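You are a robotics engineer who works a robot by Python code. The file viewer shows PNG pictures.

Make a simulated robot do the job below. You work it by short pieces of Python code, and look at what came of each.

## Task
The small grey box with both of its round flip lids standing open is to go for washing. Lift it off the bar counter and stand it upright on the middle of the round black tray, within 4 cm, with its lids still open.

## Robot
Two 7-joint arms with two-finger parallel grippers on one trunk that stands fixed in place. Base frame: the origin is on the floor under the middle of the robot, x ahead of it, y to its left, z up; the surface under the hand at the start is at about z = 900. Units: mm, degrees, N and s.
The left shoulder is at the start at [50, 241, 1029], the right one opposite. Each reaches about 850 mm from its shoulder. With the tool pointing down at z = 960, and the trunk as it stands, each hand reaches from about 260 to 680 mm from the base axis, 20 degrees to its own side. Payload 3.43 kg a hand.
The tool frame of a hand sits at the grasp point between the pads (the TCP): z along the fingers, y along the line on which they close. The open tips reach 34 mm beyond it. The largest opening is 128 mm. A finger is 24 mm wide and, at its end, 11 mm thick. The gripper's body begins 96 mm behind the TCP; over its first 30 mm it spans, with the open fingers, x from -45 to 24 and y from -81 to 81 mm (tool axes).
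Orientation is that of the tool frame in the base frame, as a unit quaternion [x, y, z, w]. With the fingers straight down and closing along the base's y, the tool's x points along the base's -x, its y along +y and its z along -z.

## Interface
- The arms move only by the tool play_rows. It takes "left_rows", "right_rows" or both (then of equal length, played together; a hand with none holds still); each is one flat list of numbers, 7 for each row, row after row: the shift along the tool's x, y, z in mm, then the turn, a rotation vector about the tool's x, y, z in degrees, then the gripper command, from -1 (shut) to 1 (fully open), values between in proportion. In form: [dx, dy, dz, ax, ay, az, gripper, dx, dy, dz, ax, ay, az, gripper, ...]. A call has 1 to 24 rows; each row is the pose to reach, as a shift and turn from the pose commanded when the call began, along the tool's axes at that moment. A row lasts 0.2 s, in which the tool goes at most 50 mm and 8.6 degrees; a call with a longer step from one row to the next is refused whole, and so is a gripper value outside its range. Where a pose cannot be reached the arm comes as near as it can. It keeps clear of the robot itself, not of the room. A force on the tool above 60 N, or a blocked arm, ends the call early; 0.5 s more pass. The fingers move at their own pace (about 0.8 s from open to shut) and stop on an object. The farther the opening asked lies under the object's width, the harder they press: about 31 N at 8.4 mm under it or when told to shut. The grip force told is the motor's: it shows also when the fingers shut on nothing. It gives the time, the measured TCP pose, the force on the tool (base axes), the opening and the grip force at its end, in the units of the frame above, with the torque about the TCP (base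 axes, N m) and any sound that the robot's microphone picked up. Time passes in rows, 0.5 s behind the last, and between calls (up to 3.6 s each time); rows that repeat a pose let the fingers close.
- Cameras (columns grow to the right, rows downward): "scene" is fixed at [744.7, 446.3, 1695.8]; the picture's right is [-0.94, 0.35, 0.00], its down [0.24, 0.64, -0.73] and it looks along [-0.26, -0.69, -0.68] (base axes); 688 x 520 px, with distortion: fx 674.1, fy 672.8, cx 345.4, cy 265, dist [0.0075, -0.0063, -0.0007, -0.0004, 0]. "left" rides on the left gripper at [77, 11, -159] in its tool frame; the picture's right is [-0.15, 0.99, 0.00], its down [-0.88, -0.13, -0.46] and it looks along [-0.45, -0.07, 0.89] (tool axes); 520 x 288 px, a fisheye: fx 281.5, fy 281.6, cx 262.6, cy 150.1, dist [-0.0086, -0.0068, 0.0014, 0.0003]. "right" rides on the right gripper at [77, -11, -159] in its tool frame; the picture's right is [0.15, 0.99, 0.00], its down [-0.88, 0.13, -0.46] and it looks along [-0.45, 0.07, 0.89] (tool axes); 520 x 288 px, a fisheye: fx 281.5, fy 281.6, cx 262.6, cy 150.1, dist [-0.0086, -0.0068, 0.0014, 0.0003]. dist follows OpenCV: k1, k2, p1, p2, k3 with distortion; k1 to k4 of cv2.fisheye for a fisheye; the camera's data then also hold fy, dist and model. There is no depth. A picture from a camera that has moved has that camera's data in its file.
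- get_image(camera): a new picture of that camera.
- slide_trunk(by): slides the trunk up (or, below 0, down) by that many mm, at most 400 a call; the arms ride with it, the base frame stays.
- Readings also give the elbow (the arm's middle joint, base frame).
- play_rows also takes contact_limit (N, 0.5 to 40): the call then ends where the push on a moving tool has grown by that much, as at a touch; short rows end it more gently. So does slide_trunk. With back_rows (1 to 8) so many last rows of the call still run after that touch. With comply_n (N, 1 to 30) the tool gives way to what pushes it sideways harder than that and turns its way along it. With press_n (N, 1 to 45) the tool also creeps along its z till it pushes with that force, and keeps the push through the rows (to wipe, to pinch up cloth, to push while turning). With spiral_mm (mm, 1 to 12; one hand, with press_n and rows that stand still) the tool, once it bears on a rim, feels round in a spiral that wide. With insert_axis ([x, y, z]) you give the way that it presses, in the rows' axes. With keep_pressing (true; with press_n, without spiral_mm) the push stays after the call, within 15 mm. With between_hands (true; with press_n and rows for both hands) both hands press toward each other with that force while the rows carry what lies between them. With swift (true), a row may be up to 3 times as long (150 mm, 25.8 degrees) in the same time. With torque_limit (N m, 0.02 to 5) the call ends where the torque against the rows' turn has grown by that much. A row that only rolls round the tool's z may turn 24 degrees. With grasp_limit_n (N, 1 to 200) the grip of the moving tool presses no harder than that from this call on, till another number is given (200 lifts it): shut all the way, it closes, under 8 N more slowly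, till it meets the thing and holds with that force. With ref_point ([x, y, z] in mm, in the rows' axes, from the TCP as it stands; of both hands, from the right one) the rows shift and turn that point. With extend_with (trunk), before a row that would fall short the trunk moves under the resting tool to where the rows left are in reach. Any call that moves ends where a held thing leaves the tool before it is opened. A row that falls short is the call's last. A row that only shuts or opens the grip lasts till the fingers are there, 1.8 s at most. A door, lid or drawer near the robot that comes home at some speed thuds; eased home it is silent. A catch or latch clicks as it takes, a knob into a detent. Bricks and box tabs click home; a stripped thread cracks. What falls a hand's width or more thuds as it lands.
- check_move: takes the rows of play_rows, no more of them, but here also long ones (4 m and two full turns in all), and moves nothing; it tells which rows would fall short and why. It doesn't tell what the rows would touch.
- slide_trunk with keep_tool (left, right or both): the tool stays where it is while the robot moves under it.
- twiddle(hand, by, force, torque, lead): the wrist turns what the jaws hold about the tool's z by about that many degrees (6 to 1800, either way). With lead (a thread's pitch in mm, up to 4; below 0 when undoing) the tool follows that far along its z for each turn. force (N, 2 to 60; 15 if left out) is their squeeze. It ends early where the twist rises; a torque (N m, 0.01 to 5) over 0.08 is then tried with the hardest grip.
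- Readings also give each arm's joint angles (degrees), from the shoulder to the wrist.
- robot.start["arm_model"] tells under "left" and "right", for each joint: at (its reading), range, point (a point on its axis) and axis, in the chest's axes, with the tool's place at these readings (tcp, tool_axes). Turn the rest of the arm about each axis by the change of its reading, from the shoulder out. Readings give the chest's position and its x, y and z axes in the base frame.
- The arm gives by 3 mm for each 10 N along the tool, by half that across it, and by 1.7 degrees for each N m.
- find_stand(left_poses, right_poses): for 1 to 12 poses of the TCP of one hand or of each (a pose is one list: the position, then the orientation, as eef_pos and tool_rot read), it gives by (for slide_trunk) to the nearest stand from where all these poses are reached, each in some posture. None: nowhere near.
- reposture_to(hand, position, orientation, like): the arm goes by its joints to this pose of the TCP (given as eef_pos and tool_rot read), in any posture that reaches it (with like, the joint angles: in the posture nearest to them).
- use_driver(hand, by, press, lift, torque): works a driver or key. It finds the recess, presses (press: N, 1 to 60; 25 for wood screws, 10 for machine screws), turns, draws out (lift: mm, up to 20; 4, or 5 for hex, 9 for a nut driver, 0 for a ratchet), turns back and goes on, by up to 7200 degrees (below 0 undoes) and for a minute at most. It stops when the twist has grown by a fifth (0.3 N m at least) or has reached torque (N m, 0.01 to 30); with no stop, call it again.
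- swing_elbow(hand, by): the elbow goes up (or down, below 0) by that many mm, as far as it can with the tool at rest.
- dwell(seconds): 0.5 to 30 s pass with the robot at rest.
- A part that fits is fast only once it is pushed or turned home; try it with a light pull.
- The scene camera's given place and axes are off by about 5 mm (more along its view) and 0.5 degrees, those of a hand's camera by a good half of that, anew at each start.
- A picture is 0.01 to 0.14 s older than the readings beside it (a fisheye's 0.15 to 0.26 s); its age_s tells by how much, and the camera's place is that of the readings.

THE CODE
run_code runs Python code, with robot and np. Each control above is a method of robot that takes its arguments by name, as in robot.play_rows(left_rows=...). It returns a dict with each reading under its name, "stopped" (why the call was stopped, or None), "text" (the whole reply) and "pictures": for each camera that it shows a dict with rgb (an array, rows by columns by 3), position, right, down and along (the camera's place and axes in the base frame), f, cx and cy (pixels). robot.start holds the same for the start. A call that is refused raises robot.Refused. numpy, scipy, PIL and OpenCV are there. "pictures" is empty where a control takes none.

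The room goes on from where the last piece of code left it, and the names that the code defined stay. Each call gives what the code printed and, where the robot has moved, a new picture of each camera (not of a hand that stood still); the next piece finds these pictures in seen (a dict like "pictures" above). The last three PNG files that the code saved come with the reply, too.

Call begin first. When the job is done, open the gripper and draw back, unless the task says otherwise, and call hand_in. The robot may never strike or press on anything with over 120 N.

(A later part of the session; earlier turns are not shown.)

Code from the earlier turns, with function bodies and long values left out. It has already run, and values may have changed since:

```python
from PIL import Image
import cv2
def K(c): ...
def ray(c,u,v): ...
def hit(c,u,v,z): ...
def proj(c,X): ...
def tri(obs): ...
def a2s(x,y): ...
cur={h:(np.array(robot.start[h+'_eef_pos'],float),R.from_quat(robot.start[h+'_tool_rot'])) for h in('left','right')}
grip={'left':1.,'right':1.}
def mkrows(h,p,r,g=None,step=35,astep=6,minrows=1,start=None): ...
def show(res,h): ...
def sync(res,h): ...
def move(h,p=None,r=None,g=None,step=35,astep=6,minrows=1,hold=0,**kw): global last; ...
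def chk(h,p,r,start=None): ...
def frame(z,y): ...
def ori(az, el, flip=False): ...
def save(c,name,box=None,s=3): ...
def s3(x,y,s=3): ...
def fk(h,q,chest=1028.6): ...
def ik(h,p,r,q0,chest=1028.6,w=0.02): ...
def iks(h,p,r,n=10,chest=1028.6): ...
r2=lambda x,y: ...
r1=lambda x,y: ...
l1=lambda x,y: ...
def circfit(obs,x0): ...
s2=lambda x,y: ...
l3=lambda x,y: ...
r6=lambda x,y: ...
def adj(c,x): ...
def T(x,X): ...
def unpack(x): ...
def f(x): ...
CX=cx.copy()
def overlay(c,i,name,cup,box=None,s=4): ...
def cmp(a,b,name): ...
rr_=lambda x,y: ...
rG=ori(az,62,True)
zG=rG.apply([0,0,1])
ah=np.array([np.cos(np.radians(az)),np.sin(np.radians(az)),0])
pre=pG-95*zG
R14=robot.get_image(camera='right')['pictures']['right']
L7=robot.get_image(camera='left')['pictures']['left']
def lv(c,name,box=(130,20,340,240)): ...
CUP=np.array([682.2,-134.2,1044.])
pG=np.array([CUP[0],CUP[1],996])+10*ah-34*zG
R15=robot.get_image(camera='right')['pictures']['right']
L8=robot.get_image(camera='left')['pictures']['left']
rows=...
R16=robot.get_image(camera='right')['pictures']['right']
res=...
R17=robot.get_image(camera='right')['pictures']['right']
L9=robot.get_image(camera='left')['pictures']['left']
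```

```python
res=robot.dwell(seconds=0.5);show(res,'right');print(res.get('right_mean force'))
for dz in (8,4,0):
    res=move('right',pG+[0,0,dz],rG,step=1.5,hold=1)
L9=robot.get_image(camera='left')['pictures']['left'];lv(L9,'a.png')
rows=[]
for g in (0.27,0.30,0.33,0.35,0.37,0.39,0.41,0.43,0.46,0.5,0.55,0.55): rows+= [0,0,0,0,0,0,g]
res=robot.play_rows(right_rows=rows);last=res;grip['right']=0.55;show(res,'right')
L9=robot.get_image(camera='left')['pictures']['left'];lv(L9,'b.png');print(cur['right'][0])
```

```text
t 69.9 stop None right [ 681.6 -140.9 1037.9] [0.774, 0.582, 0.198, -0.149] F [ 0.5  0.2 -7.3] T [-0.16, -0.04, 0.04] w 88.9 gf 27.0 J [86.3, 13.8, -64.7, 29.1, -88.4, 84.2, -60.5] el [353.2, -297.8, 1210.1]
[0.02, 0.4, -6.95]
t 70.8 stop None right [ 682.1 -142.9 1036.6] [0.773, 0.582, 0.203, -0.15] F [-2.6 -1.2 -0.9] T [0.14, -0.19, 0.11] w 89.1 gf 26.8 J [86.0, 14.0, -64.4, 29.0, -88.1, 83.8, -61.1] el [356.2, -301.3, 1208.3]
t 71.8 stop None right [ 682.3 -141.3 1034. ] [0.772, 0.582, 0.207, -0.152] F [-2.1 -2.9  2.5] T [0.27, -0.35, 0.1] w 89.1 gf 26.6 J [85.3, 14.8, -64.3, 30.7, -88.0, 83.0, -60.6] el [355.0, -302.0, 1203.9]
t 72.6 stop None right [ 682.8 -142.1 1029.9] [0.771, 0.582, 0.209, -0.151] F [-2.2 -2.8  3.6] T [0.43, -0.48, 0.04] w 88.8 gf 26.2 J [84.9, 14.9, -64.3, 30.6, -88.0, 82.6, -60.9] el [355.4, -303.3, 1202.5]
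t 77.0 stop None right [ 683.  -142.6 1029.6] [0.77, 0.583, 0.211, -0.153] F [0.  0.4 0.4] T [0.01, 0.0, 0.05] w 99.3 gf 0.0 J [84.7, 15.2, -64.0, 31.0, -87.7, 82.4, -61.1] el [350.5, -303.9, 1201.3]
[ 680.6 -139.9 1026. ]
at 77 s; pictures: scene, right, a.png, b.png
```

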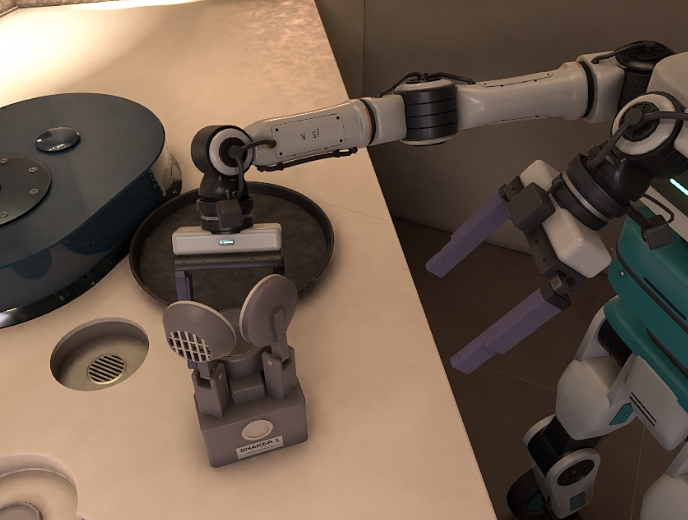

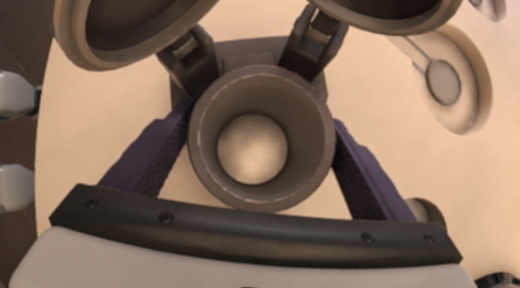

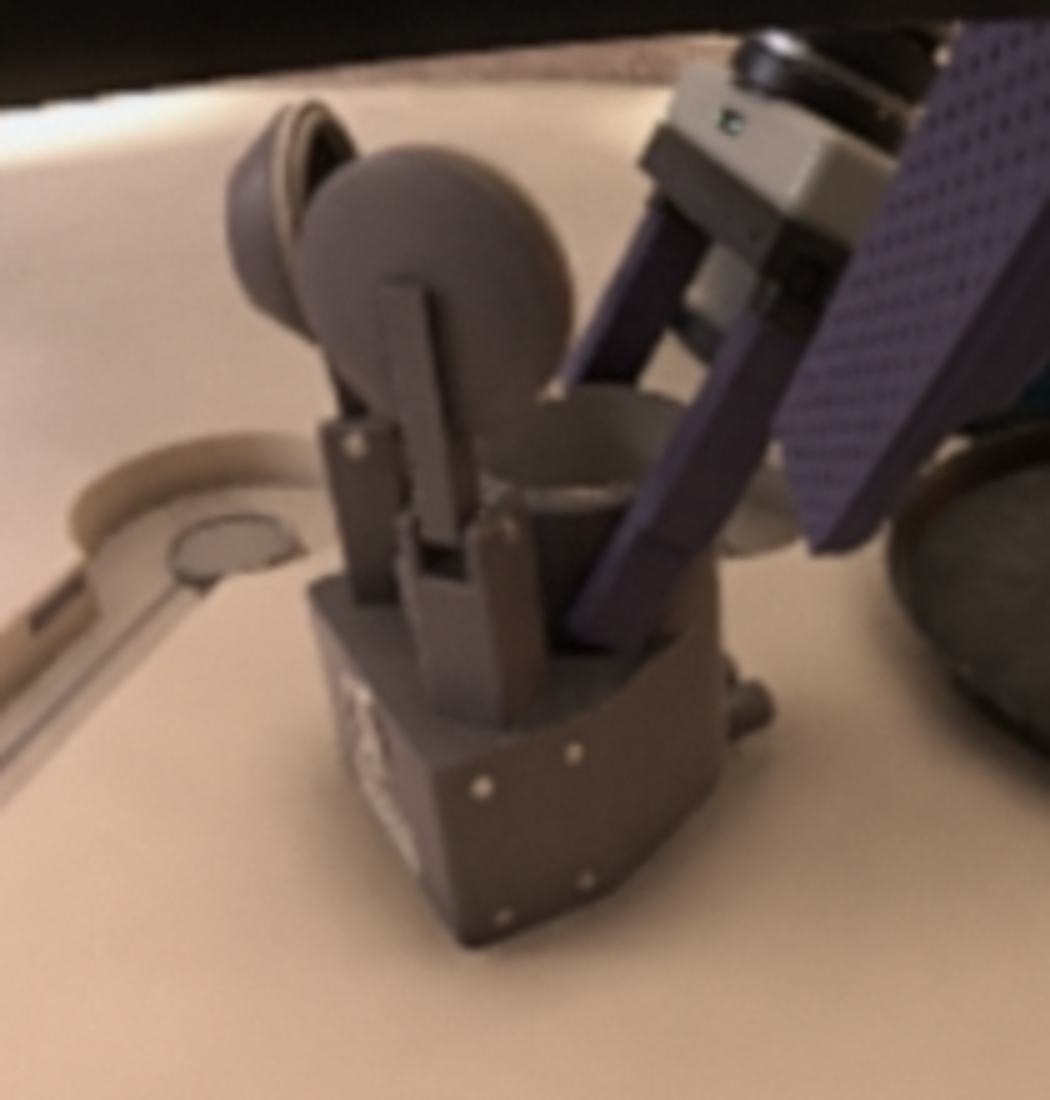

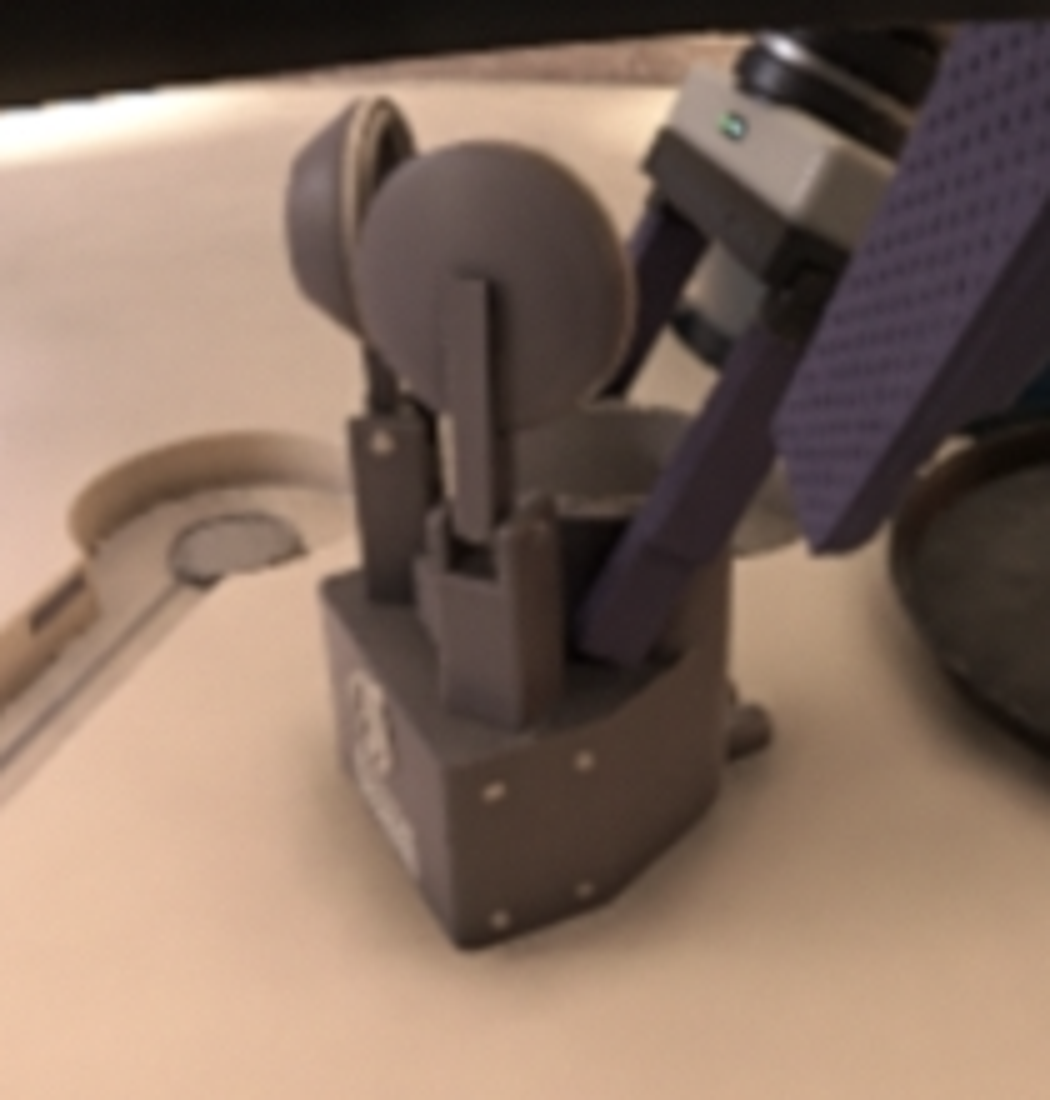

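```python
R18=seen['right'];A18=adj(R18,CX[2])
def rimfit(c,guess,z=1044,rr=(38,52),show_=None):
    # outer edge of the cup where it stands against the bright counter
    g=cv2.GaussianBlur(cv2.cvtColor(c['rgb'],cv2.COLOR_RGB2GRAY).astype(np.float32),(0,0),0.7)
    return g
save(R18,'a.png',(150,0,370,230),5)
for name,pp,az in [('pinch',[632,-178,1018],0),('pinch up',[632,-178,1120],0),('tray',[585,-515,1075],-30),('tray',[570,-505,1075],-45),('tray',[570,-505,1020],-45)]:
    q,e,m=ik('right',np.array(pp,float),ori(az,90,True),np.array([85,25,-65,45,-88,85,10.]),1220);print(name,q,round(e,1),round(m))
```

```text
pinch [ 89.3  13.2 -78.1  40.3 -99.4  97.   26.4] 0.0 18
pinch up [100.    7.6 -76.9  28.5 -98.  105.6  20.9] 0.0 9
tray [  97.5   36.2  -78.4   19.5 -103.2  101.    12.6] 0.0 14
tray [  94.6   44.6  -74.9   37.6 -102.7  103.7   37. ] 0.0 11
tray [  87.9   46.8  -74.2   41.7 -101.7   98.3   38.9] 0.0 17
at 77 s; pictures: a.png
```

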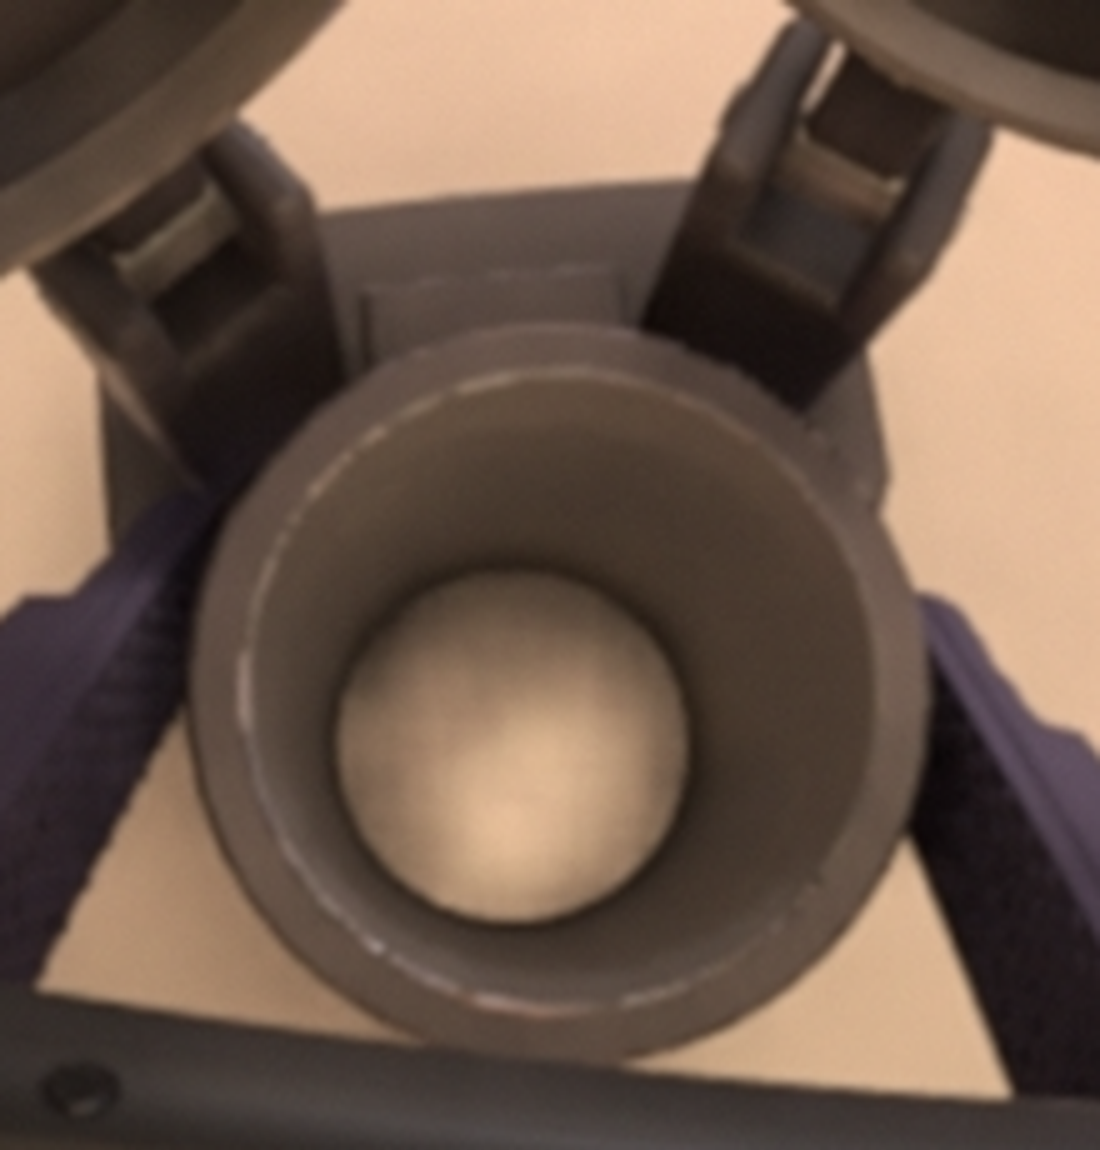

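```python
def cfit(c,pts,z):
    P_=np.array([hit(c,*p,z) for p in pts])[:,:2]
    A=np.c_[2*P_,np.ones(len(P_))];s=np.linalg.lstsq(A,(P_**2).sum(1),rcond=None)[0];return s[:2],np.sqrt(s[2]+s[:2]@s[:2])
q_=lambda x,y:(150+(x+.5)/5-.5,(y+.5)/5-.5)
c2,rad=cfit(A18,[q_(*p) for p in [(243,690),(310,490),(430,397),(570,370),(760,440),(875,690),(810,890),(650,997),(520,1008),(375,945)]],1044);print(c2,rad)
a,b=hit(A18,*q_(325,213),983),hit(A18,*q_(690,178),983);print(a,b,np.degrees(np.arctan2(*(b-a)[1::-1])))
res=move('left',[420,30,1185],ori(-15,52))
pG=np.array([c2[0],c2[1],998])+10*ah-34*zG;print(pG)
res=move('right',pG,rG,step=2,hold=1)
rows=[]
for g in (0.48,0.43,0.38,0.33,0.28,0.2,0.1,-0.2,-1,-1,-1): rows+= [0,0,0,0,0,0,g]
res=robot.play_rows(right_rows=rows);last=res;grip['right']=-1.;show(res,'right')
res=move('right',pG+[0,0,2.5],rG,step=1.5,hold=1);print(res.get('right_mean force'))
```

```text
[ 684.8 -139.3] 37.64720120979197
[662.5 -48.9 983. ] [725.5 -50.5 983. ] -1.4933738753184187
t 77.9 stop None left [ 420.8   31.1 1185.7] [0.125, 0.937, -0.044, 0.323] F [ 0.8 -0.2 -0.3] T [-0.01, 0.03, -0.03] w 127.9 gf 0.1 J [151.0, 22.1, -117.2, 123.4, 99.5, -54.3, 81.9] el [199.3, 343.1, 1475.9]
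[ 683.1 -145.  1028. ]
t 78.9 stop None right [ 684.8 -146.  1027.3] [0.774, 0.584, 0.195, -0.148] F [-0.1 -0.3  0.1] T [-0.03, 0.0, -0.04] w 99.3 gf 0.1 J [86.2, 12.5, -64.9, 25.5, -88.3, 83.8, -63.1] el [354.6, -292.4, 1207.8]
t 81.9 stop None right [ 684.6 -145.7 1027.4] [0.774, 0.584, 0.195, -0.147] F [0.2 0.  1.2] T [-0.03, 0.01, -0.03] w 88.7 gf 30.7 J [86.1, 12.7, -65.0, 26.0, -88.4, 83.7, -62.9] el [353.2, -291.7, 1207.8]
t 82.6 stop None right [ 684.7 -145.7 1027.4] [0.774, 0.584, 0.194, -0.147] F [-1.4  0.1 -3.4] T [0.05, -0.15, 0.11] w 88.7 gf 31.1 J [86.1, 12.8, -65.0, 26.2, -88.4, 83.7, -62.8] el [353.2, -291.7, 1207.8]
None
at 83 s; pictures: scene, right, left
```

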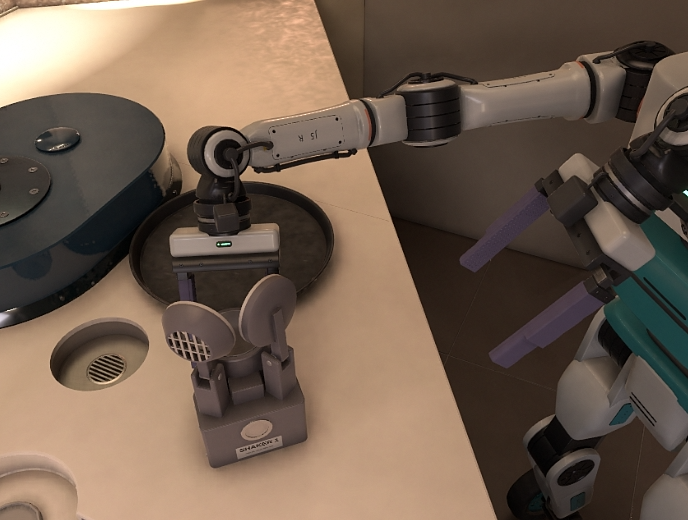

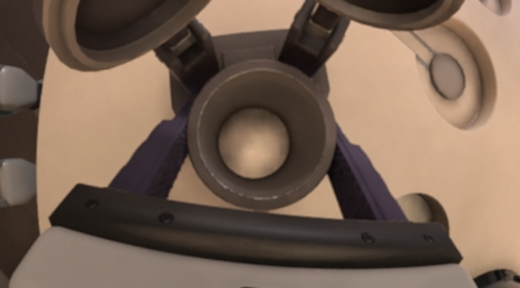

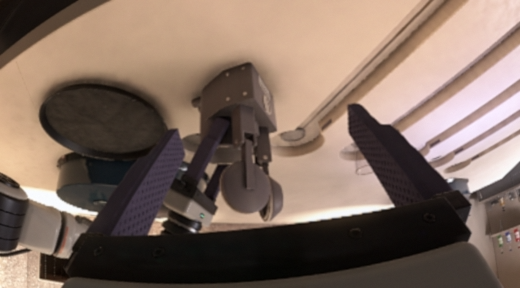

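```python
R19=seen['right']
res=move('right',pG+[0,0,5.5],rG,step=1.5,hold=2);print(res.get('right_mean force'))
res=move('right',pG+[-58,0,5.5],rG,step=4,hold=2);print(res.get('right_mean force'))
R20=robot.get_image(camera='right')['pictures']['right'];cmp(R19,R20,'a.png')
L9=robot.get_image(camera='left')['pictures']['left'];lv(L9,'b.png')
```

```text
t 83.7 stop None right [ 685.4 -146.5 1028.6] [0.776, 0.584, 0.191, -0.142] F [ 0.5 -1.  -8.8] T [-0.42, 0.01, 0.01] w 88.7 gf 30.3 J [86.5, 12.4, -65.3, 25.6, -88.7, 84.1, -62.7] el [357.3, -287.8, 1208.9]
[-0.34, -0.36, -8.81]
t 88.0 stop None right [ 626.6 -145.  1031.9] [0.774, 0.584, 0.196, -0.146] F [ 0.5  0.5 -8.6] T [-0.39, 0.03, -0.02] w 88.7 gf 30.5 J [79.7, 29.0, -64.7, 61.7, -88.2, 82.8, -44.4] el [325.2, -376.4, 1179.6]
[-0.01, 0.25, -8.83]
at 88 s; pictures: scene, right, a.png, b.png
```

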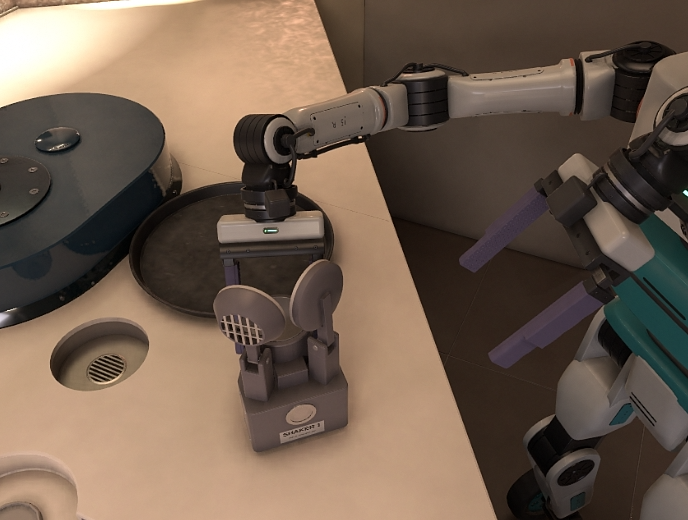

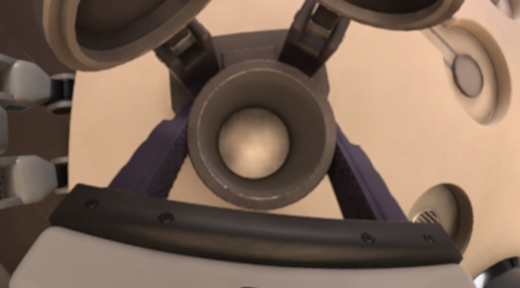

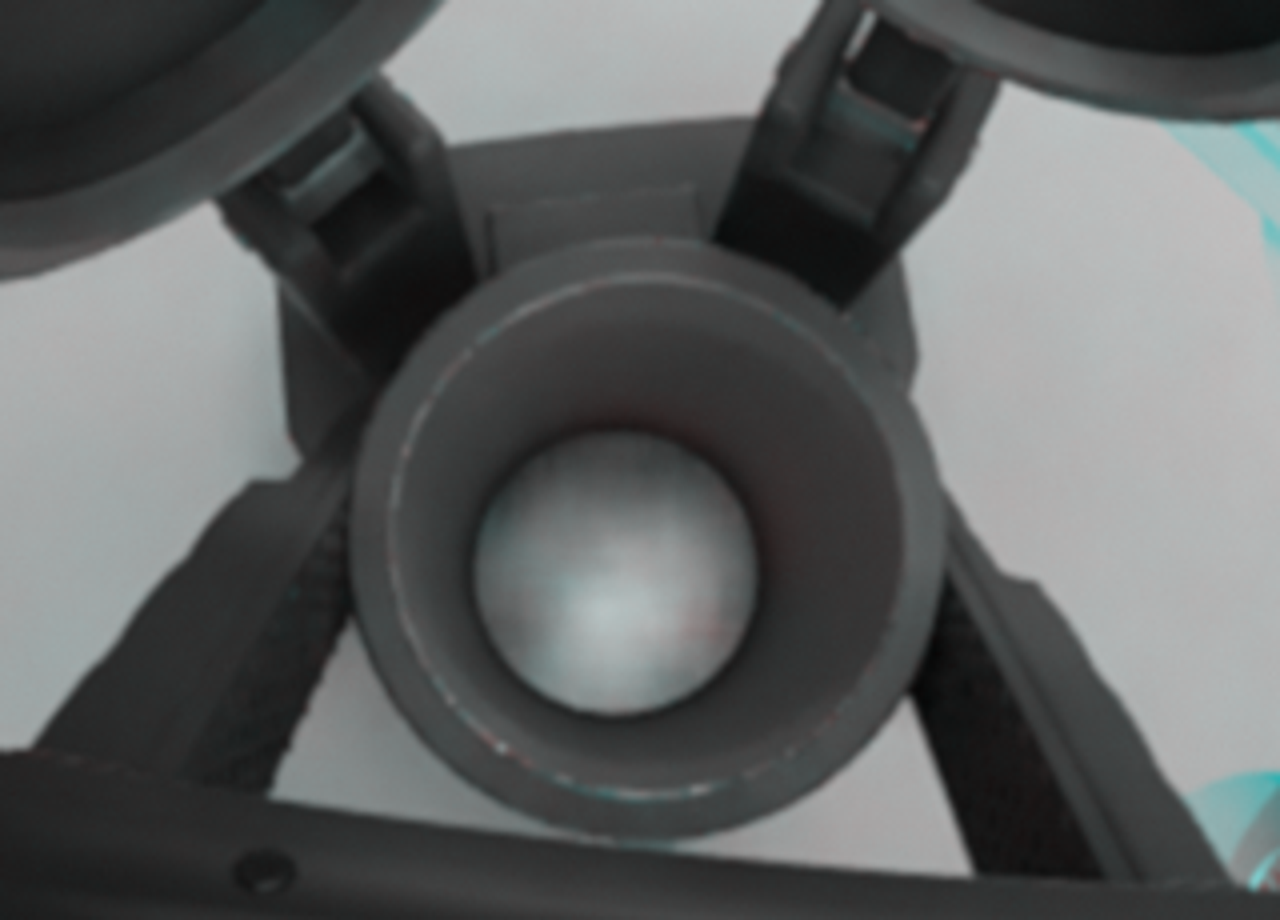

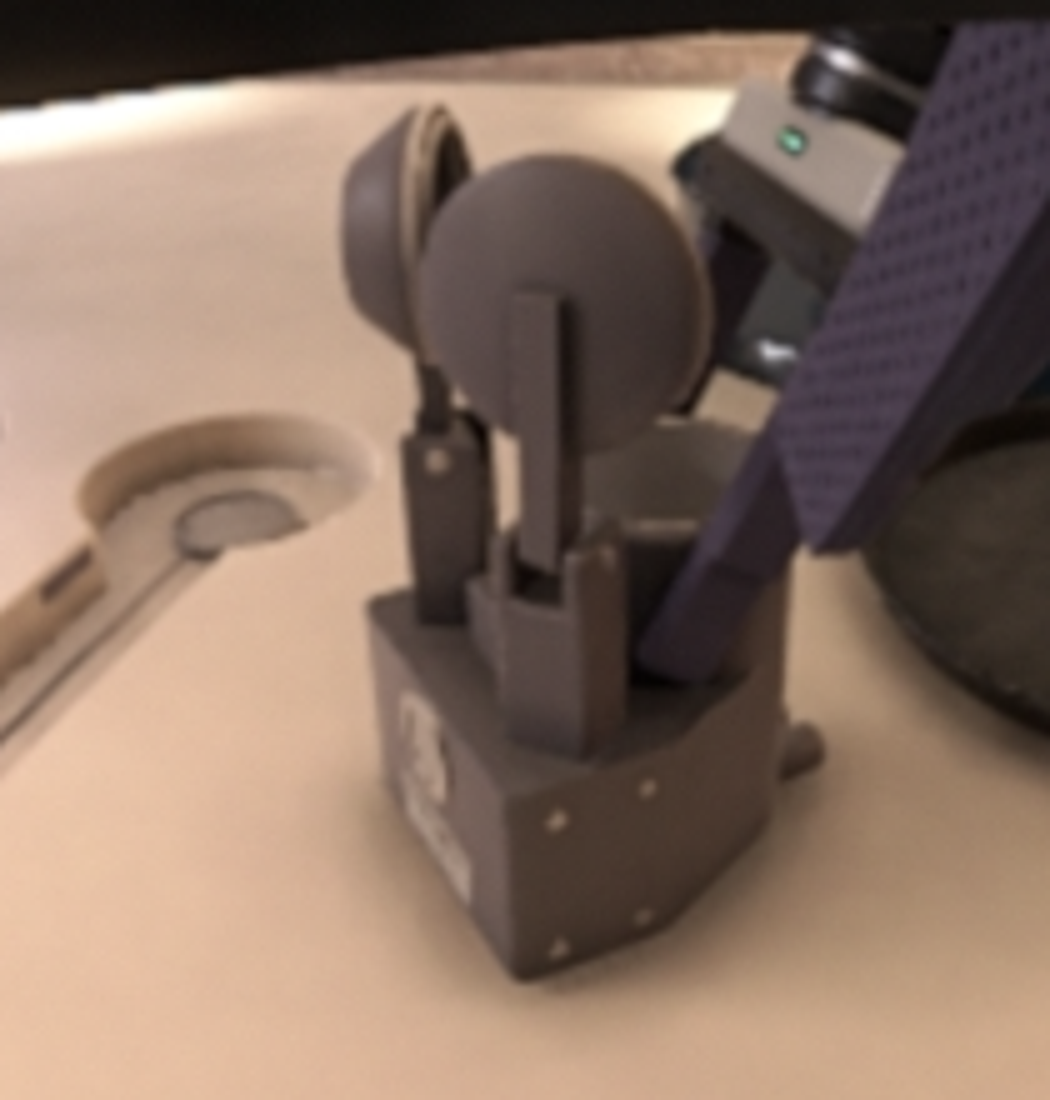

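```python
pH=pG+[-58,0,0]
res=move('right',pH+[0,0,14],rG,step=4,hold=2);print(res.get('right_mean force'))
res=move('right',pH+[0,0,8],rG,step=6,hold=1)
res=move('right',pH+[0,0,14],rG,step=6,hold=1)
res=robot.dwell(seconds=10);last=res;show(res,'right');print(res.get('right_mean force'))
R21=robot.get_image(camera='right')['pictures']['right'];cmp(R19,R21,'a.png')
```

```text
t 89.0 stop None right [ 627.7 -145.5 1040.1] [0.774, 0.584, 0.196, -0.146] F [ 0.3 -1.3 -8.3] T [-0.39, 0.0, 0.01] w 88.7 gf 30.9 J [80.5, 28.8, -64.5, 61.2, -88.0, 83.6, -44.3] el [328.3, -374.3, 1181.4]
[0.2, 0.03, -8.78]
t 89.7 stop None right [ 627.1 -145.9 1034.8] [0.774, 0.584, 0.196, -0.146] F [-0.1  0.4 -9.4] T [-0.4, 0.04, 0.0] w 88.7 gf 30.9 J [80.0, 28.8, -64.6, 61.3, -88.2, 83.0, -44.4] el [327.6, -372.4, 1180.4]
t 90.5 stop None right [ 626.4 -143.7 1040.4] [0.774, 0.584, 0.196, -0.146] F [-0.8  0.2 -8.6] T [-0.38, 0.02, 0.0] w 88.7 gf 30.4 J [80.6, 28.8, -64.5, 61.5, -88.0, 83.6, -44.0] el [329.3, -376.7, 1184.5]
t 100.5 stop None right [ 626.5 -144.1 1040.3] [0.774, 0.584, 0.196, -0.146] F [  0.1   0.2 -10.2] T [-0.38, 0.03, 0.01] w 88.7 gf 30.7 J [80.6, 28.8, -64.5, 61.5, -88.0, 83.6, -44.0] el [329.3, -376.7, 1184.5]
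[0.02, -0.11, -8.73]
at 101 s; pictures: scene, right, a.png
```

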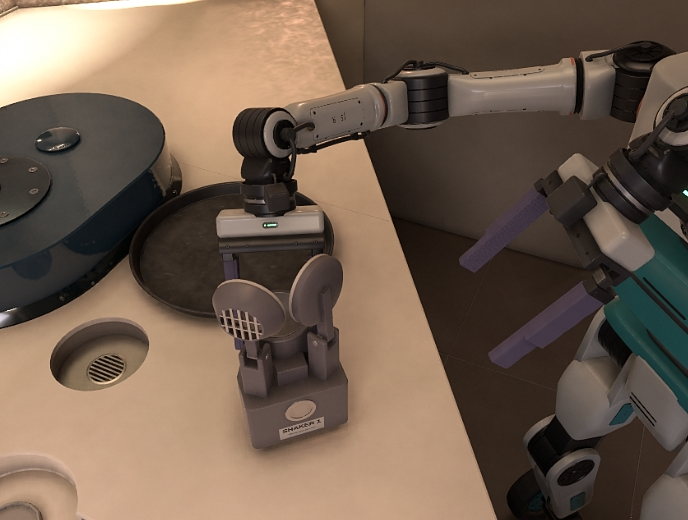

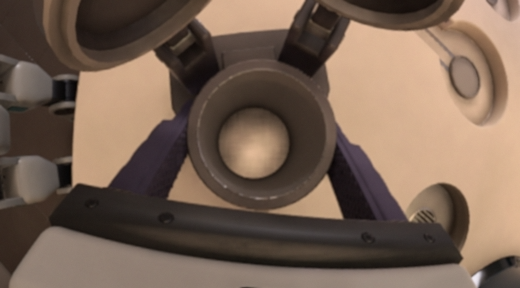

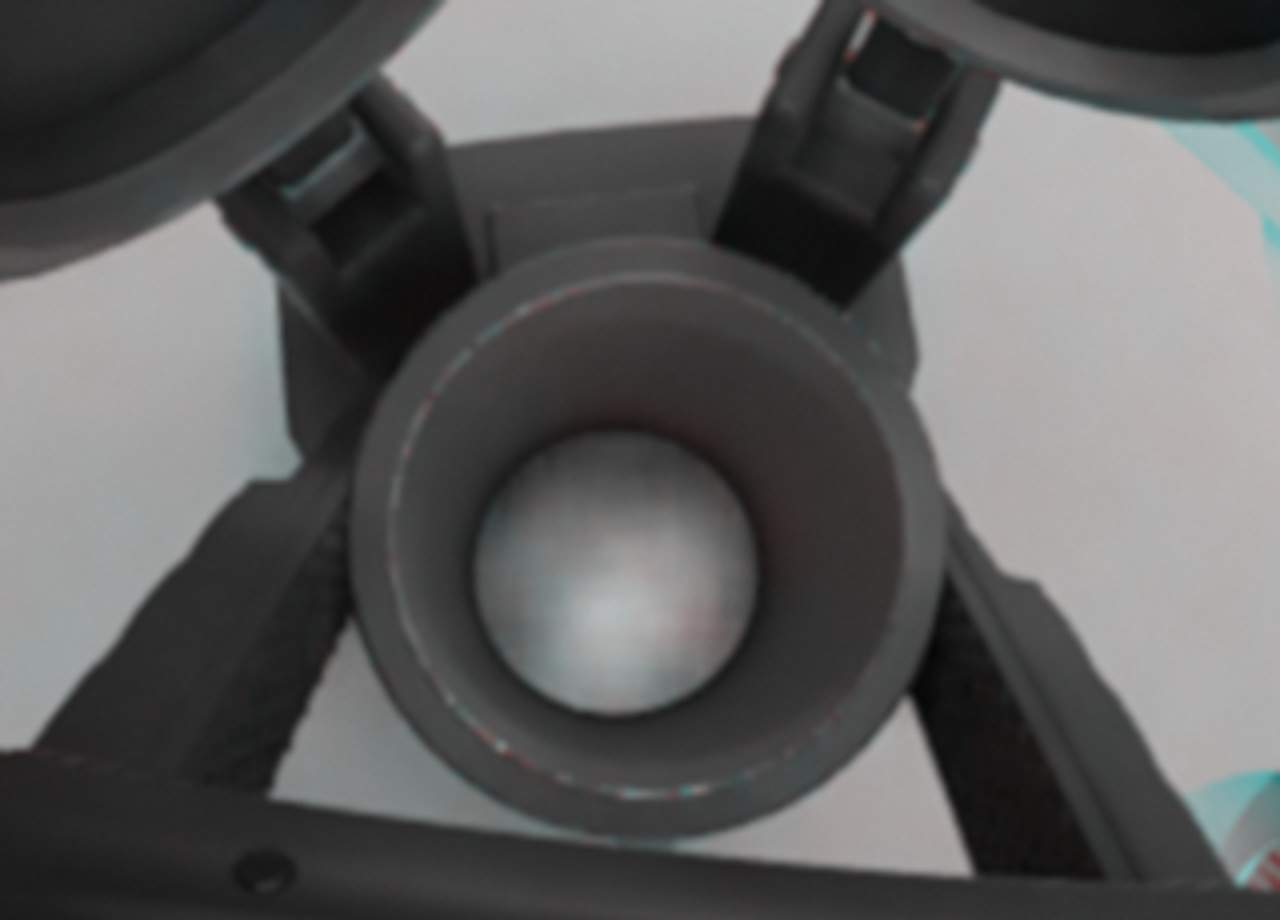

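```python
def smooth(h,p,r,n,hold=0,**kw):
    global last
    p0,r0=cur[h];d=r0.inv().apply(np.array(p,float)-p0);w=(r0.inv()*r).as_rotvec(degrees=True)
    ss=[0.5-0.5*np.cos(np.pi*(i+1)/n) for i in range(n)]+[1.]*hold
    rows=[float(x) for s_ in ss for x in list(d*s_)+list(w*s_)+[grip[h]]]
    res=robot.play_rows(**{h+'_rows':rows},**kw);last=res
    if res['stopped']: print('!!',res['text']);sync(res,h)
    else: cur[h]=(np.array(p,float),r)
    show(res,h);print('mean',res.get(h+'_mean force'),'cmd',cur[h][0]);return res
TR=np.array([622.5,-455.6]);azF=48;rF=ori(azF,62,True)
u=lambda a:np.array([np.cos(np.radians(a)),np.sin(np.radians(a))])
pF=np.r_[TR-27*u(azF+14.5)-6*u(azF),pG[2]+55];print(pF)
res=smooth('right',pH+[0,0,55],rG,10,2)
chk('right',pF,rF)
```

```text
[ 606. -484. 1083.]
t 103.0 stop None right [ 626.8 -144.5 1081.5] [0.774, 0.584, 0.196, -0.146] F [-0.5  1.  -8.4] T [-0.38, 0.03, -0.02] w 88.7 gf 31.0 J [84.8, 27.9, -63.7, 59.6, -86.8, 87.4, -43.2] el [336.0, -369.6, 1206.0]
mean [-0.18, -0.22, -8.61] cmd [ 625.1 -145.  1083. ]
every row is in reach
at 103 s; pictures: scene, right
```

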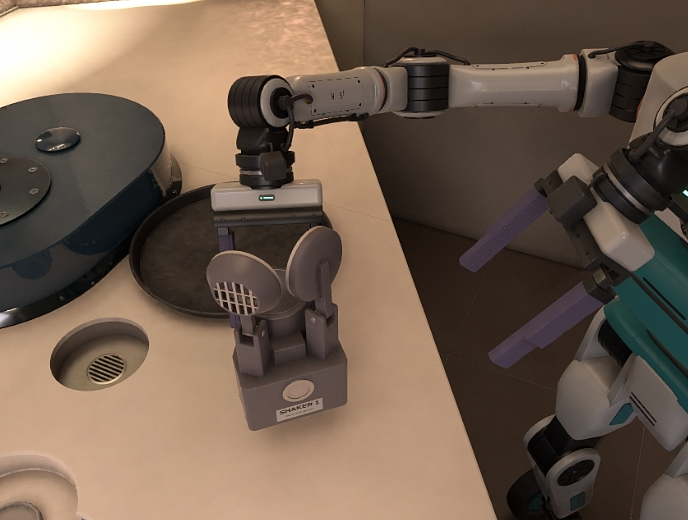

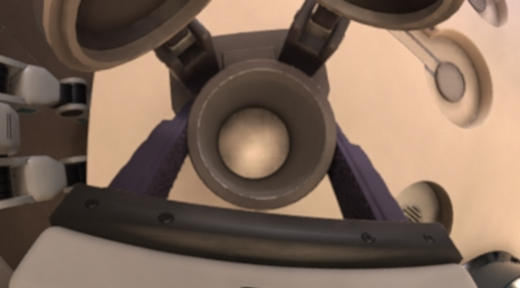

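```python
res=smooth('right',(cur['right'][0]+pF)/2,ori(61,62,True),18)
if not res['stopped'] and abs(res['right_width']-88.7)<0.6: res=smooth('right',pF,rF,18,3)
R22=robot.get_image(camera='right')['pictures']['right'];cmp(R19,R22,'a.png')
S4=robot.get_image(camera='scene')['pictures']['scene'];overlay2=adj(S4,CX[0])
im=cv2.resize(S4['rgb'],None,fx=3,fy=3,interpolation=cv2.INTER_CUBIC);a=np.radians(np.arange(0,360,10))
for uu,vv in proj(overlay2,np.c_[TR[0]+173*np.cos(a),TR[1]+173*np.sin(a),np.full(len(a),920.5)]): cv2.circle(im,(int((uu+.5)*3),int((vv+.5)*3)),2,(0,255,0),-1)
Image.fromarray(im).crop((300,100,1150,1020)).save('b.png')
```

```text
t 106.8 stop None right [ 615.6 -314.4 1082.2] [0.836, 0.491, 0.211, -0.124] F [-0.3  0.1 -8.6] T [-0.36, 0.13, -0.02] w 88.7 gf 30.8 J [82.4, 46.3, -60.5, 62.5, -85.4, 89.0, -45.5] el [275.8, -454.6, 1197.8]
mean None cmd [ 615.6 -314.5 1083. ]
t 111.3 stop None right [ 606.1 -484.5 1079.8] [0.886, 0.392, 0.224, -0.101] F [ 0.   0.4 -9.4] T [-0.34, 0.19, 0.01] w 88.7 gf 30.4 J [85.8, 52.4, -59.5, 41.7, -87.7, 91.6, -58.5] el [253.9, -477.5, 1215.9]
mean [-0.11, 0.15, -8.69] cmd [ 606. -484. 1083.]
at 111 s; pictures: scene, right, a.png, b.png
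```

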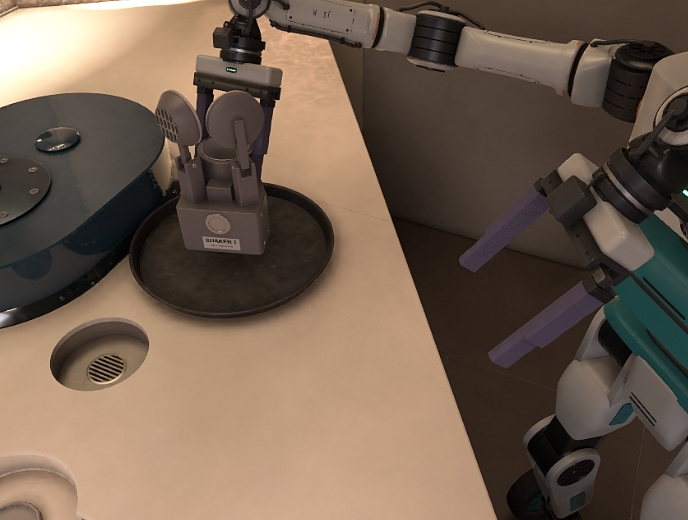

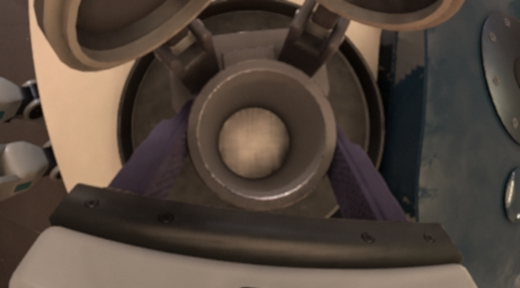

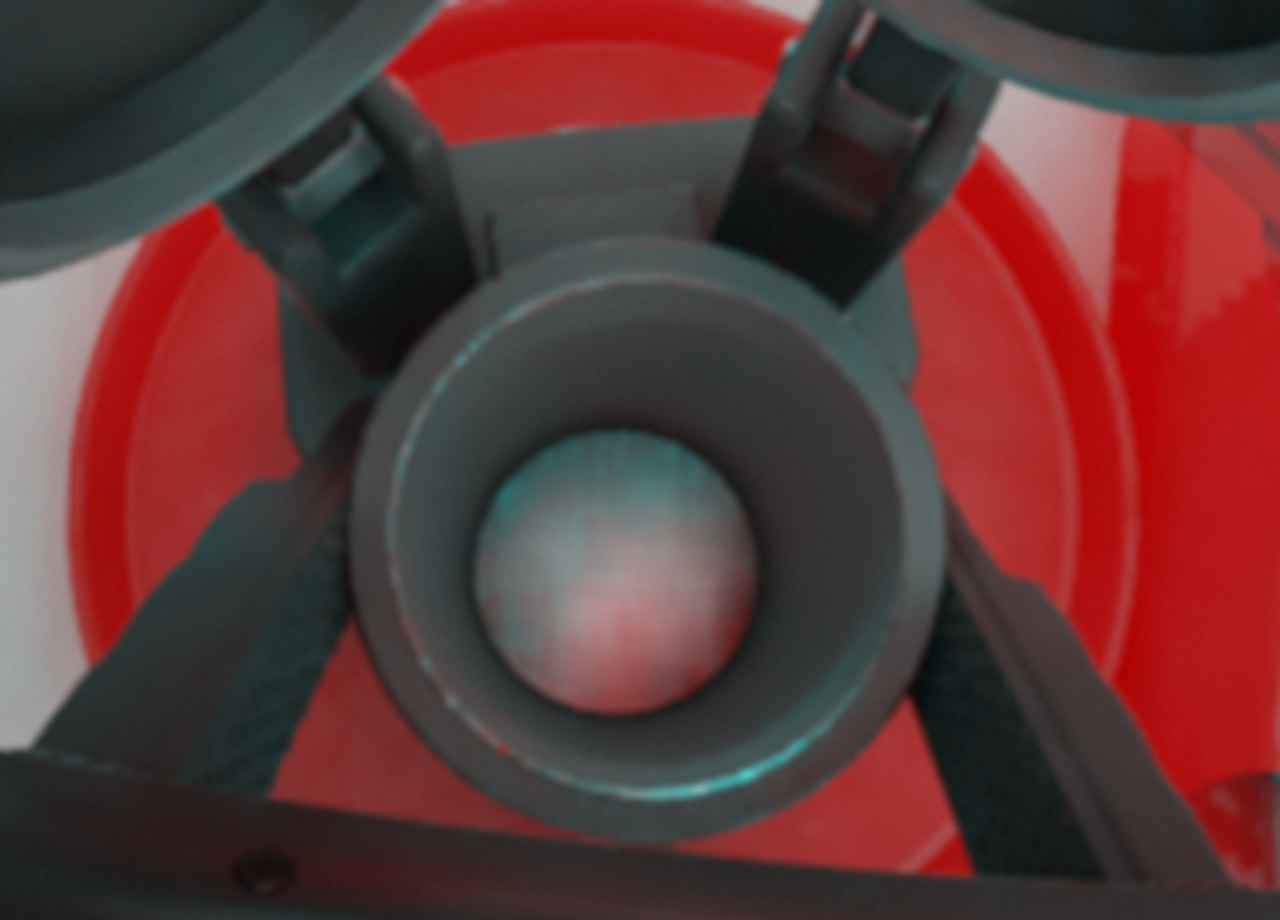

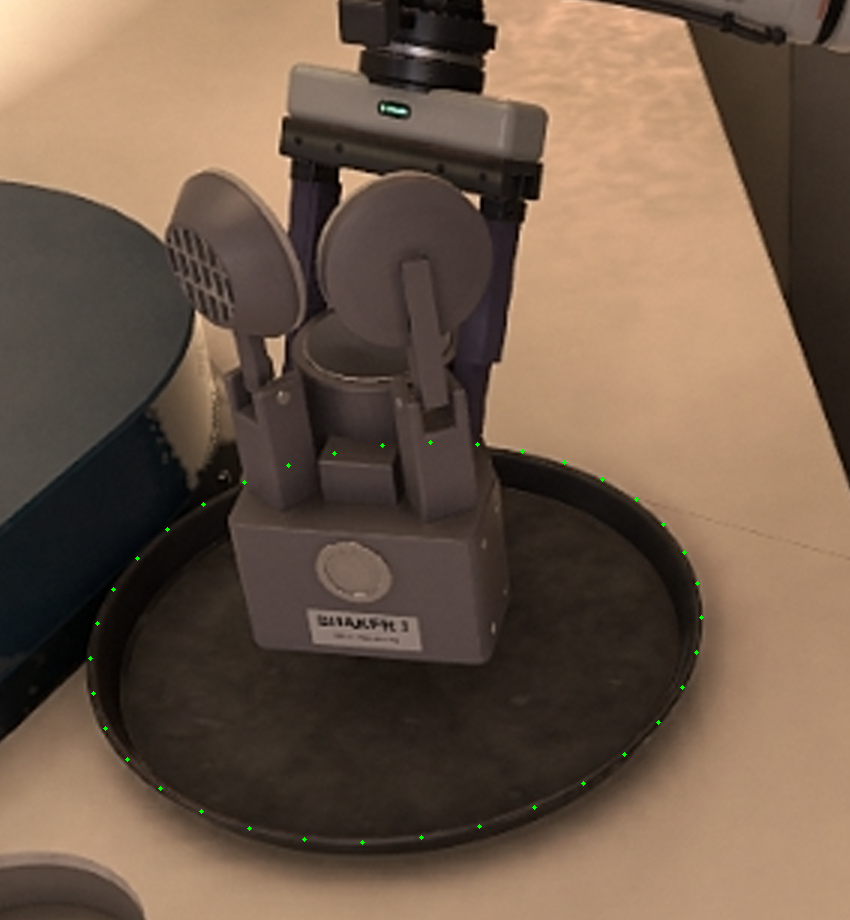

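```python
A22=adj(R22,CX[2]);c4=lambda x,y:(100+(x+.5)/4-.5,(y+.5)/4-.5)
tc,trad=cfit(A22,[c4(*p) for p in [(85,660),(68,500),(90,360),(140,238),(400,50),(470,5),(800,15),(982,142),(1090,300),(1135,470),(1120,660)]],921);print('tray',tc,trad)
cc,crad=cfit(A22,[c4(*p) for p in [(392,530),(430,390),(540,300),(650,275),(800,325),(905,530),(830,720),(690,795),(505,748)]],1044+53);print('cup',cc,crad)
print('box centre off',cc+27*u(azF+14.5)-tc)
pF[:2]+=np.clip((tc-(cc+27*u(azF+14.5)))*0.7,-8,8)
res=smooth('right',np.r_[pF[:2],pG[2]+25],rF,8)
res=move('right',np.r_[pF[:2],pG[2]-3],rF,step=1.5,contact_limit=7)
res=robot.dwell(seconds=0.5);last=res;show(res,'right');print(res.get('right_mean force'))
```

```text
tray [ 620.2 -462. ] 173.647382103318
cup [ 609.9 -481.7] 37.39220151545337
box centre off [2.1 4.3]
t 113.2 stop None right [ 604.5 -486.8 1051.2] [0.886, 0.392, 0.224, -0.101] F [-0.2  0.1 -9.1] T [-0.36, 0.19, -0.01] w 88.7 gf 31.1 J [81.7, 53.6, -59.2, 43.2, -86.6, 88.4, -59.5] el [245.4, -481.7, 1202.6]
mean None cmd [ 604.5 -487.  1053. ]
!! time_s: 117.1
left_eef_pos: [421.5, 30.6, 1185.0]
left_tool_rot: [0.125, 0.938, -0.044, 0.321]
left_wrist_force: [-1.6, -0.4, 0.4]
left_ft_torque: [0.01, 0.0, 0.0]
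left_width: 127.9
left_gripper_force: 0.1
left_joint angles: [150.9, 22.1, -117.1, 123.3, 99.6, -54.4, 81.7]
left_elbow: [201.4, 343.2, 1474.7]
right_eef_pos: [604.2, -486.8, 1031.1]
right_tool_rot: [0.886, 0.393, 0.225, -0.099]
right_wrist_force: [-1.3, -0.3, -6.3]
right_ft_torque: [-0.24, -0.03, -0.02]
right_width: 88.7
right_gripper_force: 30.7
right_joint angles: [78.9, 54.1, -59.0, 44.2, -85.8, 86.1, -59.9]
right_elbow: [241.7, -481.7, 1194.5]
right joints allow a turn about the tool's z of: [230.0, -110.0]
trunk travel left (down, up): [-391.0, 10.0]
chest position: [0.3, -1.7, 1219.3]
chest axes: [[1.0, 0.0, -0.0005], [0.0, 1.0, 0.0003], [0.0005, -0.0003, 1.0]]
stopped in row 17 (right hand): the force on the tool changed by as much as was asked; the commanded pose now lies on the row's line, as far along as the tool got
t 117.1 stop stopped in row 17 (right hand): the force on the tool changed by as much as was asked; the commanded pose now lies on the row's line, as far along as the tool got right [ 604.2 -486.8 1031.1] [0.886, 0.393, 0.225, -0.099] F [-1.3 -0.3 -6.3] T [-0.24, -0.03, -0.02] w 88.7 gf 30.7 J [78.9, 54.1, -59.0, 44.2, -85.8, 86.1, -59.9] el [241.7, -481.7, 1194.5]
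t 117.6 stop None right [ 604.3 -486.9 1031.1] [0.886, 0.393, 0.224, -0.1] F [ 0.4 -0.5 -6.8] T [-0.31, 0.08, 0.02] w 88.7 gf 31.1 J [79.0, 54.1, -59.0, 44.2, -85.8, 86.2, -59.9] el [243.9, -480.9, 1192.3]
[-0.15, 0.1, -6.47]
at 118 s; pictures: scene, right
```

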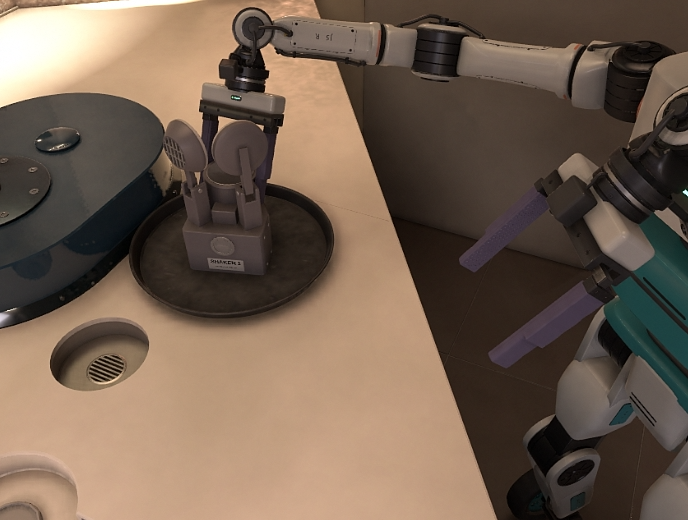

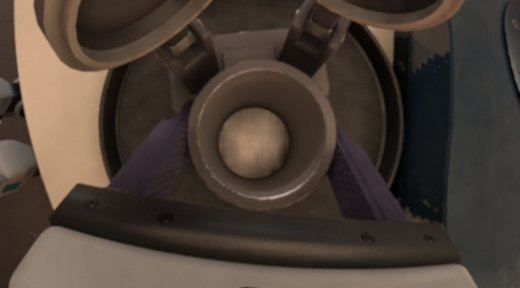

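```python
for i in range(4):
    res=smooth('right',cur['right'][0]-[0,0,1.5],cur['right'][1],1,3)
    if res['right_mean force'][2]>-1.0: break
if res['right_mean force'][2]>-1.5:
    rows=[]
    for g in (0.27,0.30,0.33,0.35,0.37,0.39,0.41,0.43,0.46,0.5,0.55,0.62,0.68,0.68): rows+= [0,0,0,0,0,0,g]
    res=robot.play_rows(right_rows=rows);last=res;grip['right']=0.68;show(res,'right')
```

```text
t 118.5 stop None right [ 604.1 -486.9 1031.1] [0.886, 0.393, 0.225, -0.099] F [ 2.  -0.4 -3.6] T [-0.36, 0.09, 0.04] w 88.7 gf 30.8 J [78.9, 54.1, -59.0, 44.2, -85.8, 86.1, -59.9] el [244.6, -480.8, 1190.7]
mean [1.0, -0.29, -3.15] cmd [ 604.2 -486.8 1029.6]
t 119.4 stop None right [ 604.  -486.9 1031.1] [0.886, 0.393, 0.225, -0.1] F [ 2.6 -1.6  0.4] T [-0.34, 0.14, 0.02] w 88.7 gf 30.7 J [78.9, 54.1, -58.9, 44.2, -85.8, 86.1, -59.9] el [244.6, -480.8, 1190.7]
mean [2.32, -0.72, -0.31] cmd [ 604.2 -486.8 1028.1]
t 125.4 stop None right [ 602.1 -488.7 1031.7] [0.886, 0.394, 0.224, -0.099] F [-0.2  0.  -0.2] T [-0.01, -0.04, 0.01] w 107.1 gf 0.1 J [79.0, 54.0, -59.0, 43.6, -85.9, 86.3, -60.5] el [243.1, -479.0, 1194.5]
at 125 s; pictures: scene, right
```

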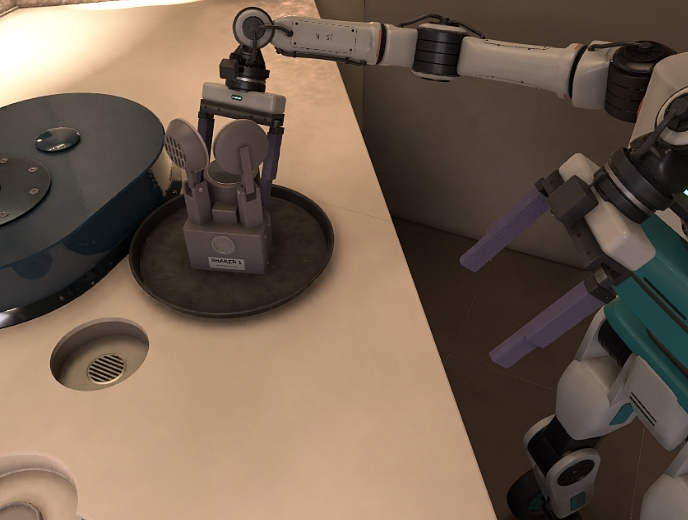

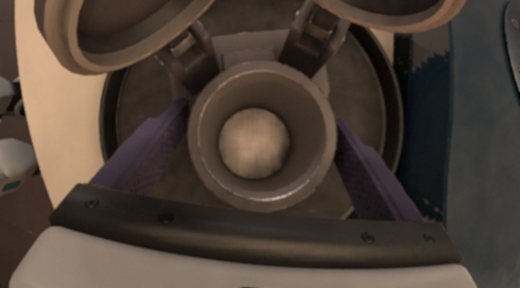

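```python
zF=rF.apply([0,0,1]);p1=cur['right'][0]-120*zF
chk('right',p1,rF)
res=move('right',p1,rF,step=8,contact_limit=4)
R23=robot.get_image(camera='right')['pictures']['right'];save(R23,'a.png')
```

```text
every row is in reach
t 130.7 stop None right [ 566.2 -527.  1132.7] [0.887, 0.395, 0.221, -0.097] F [-0.3 -0.8 -0.1] T [0.0, 0.0, 0.01] w 107.1 gf 0.1 J [92.9, 56.2, -59.2, 39.1, -89.7, 99.9, -62.3] el [235.2, -489.3, 1239.7]
at 131 s; pictures: scene, right, a.png
```

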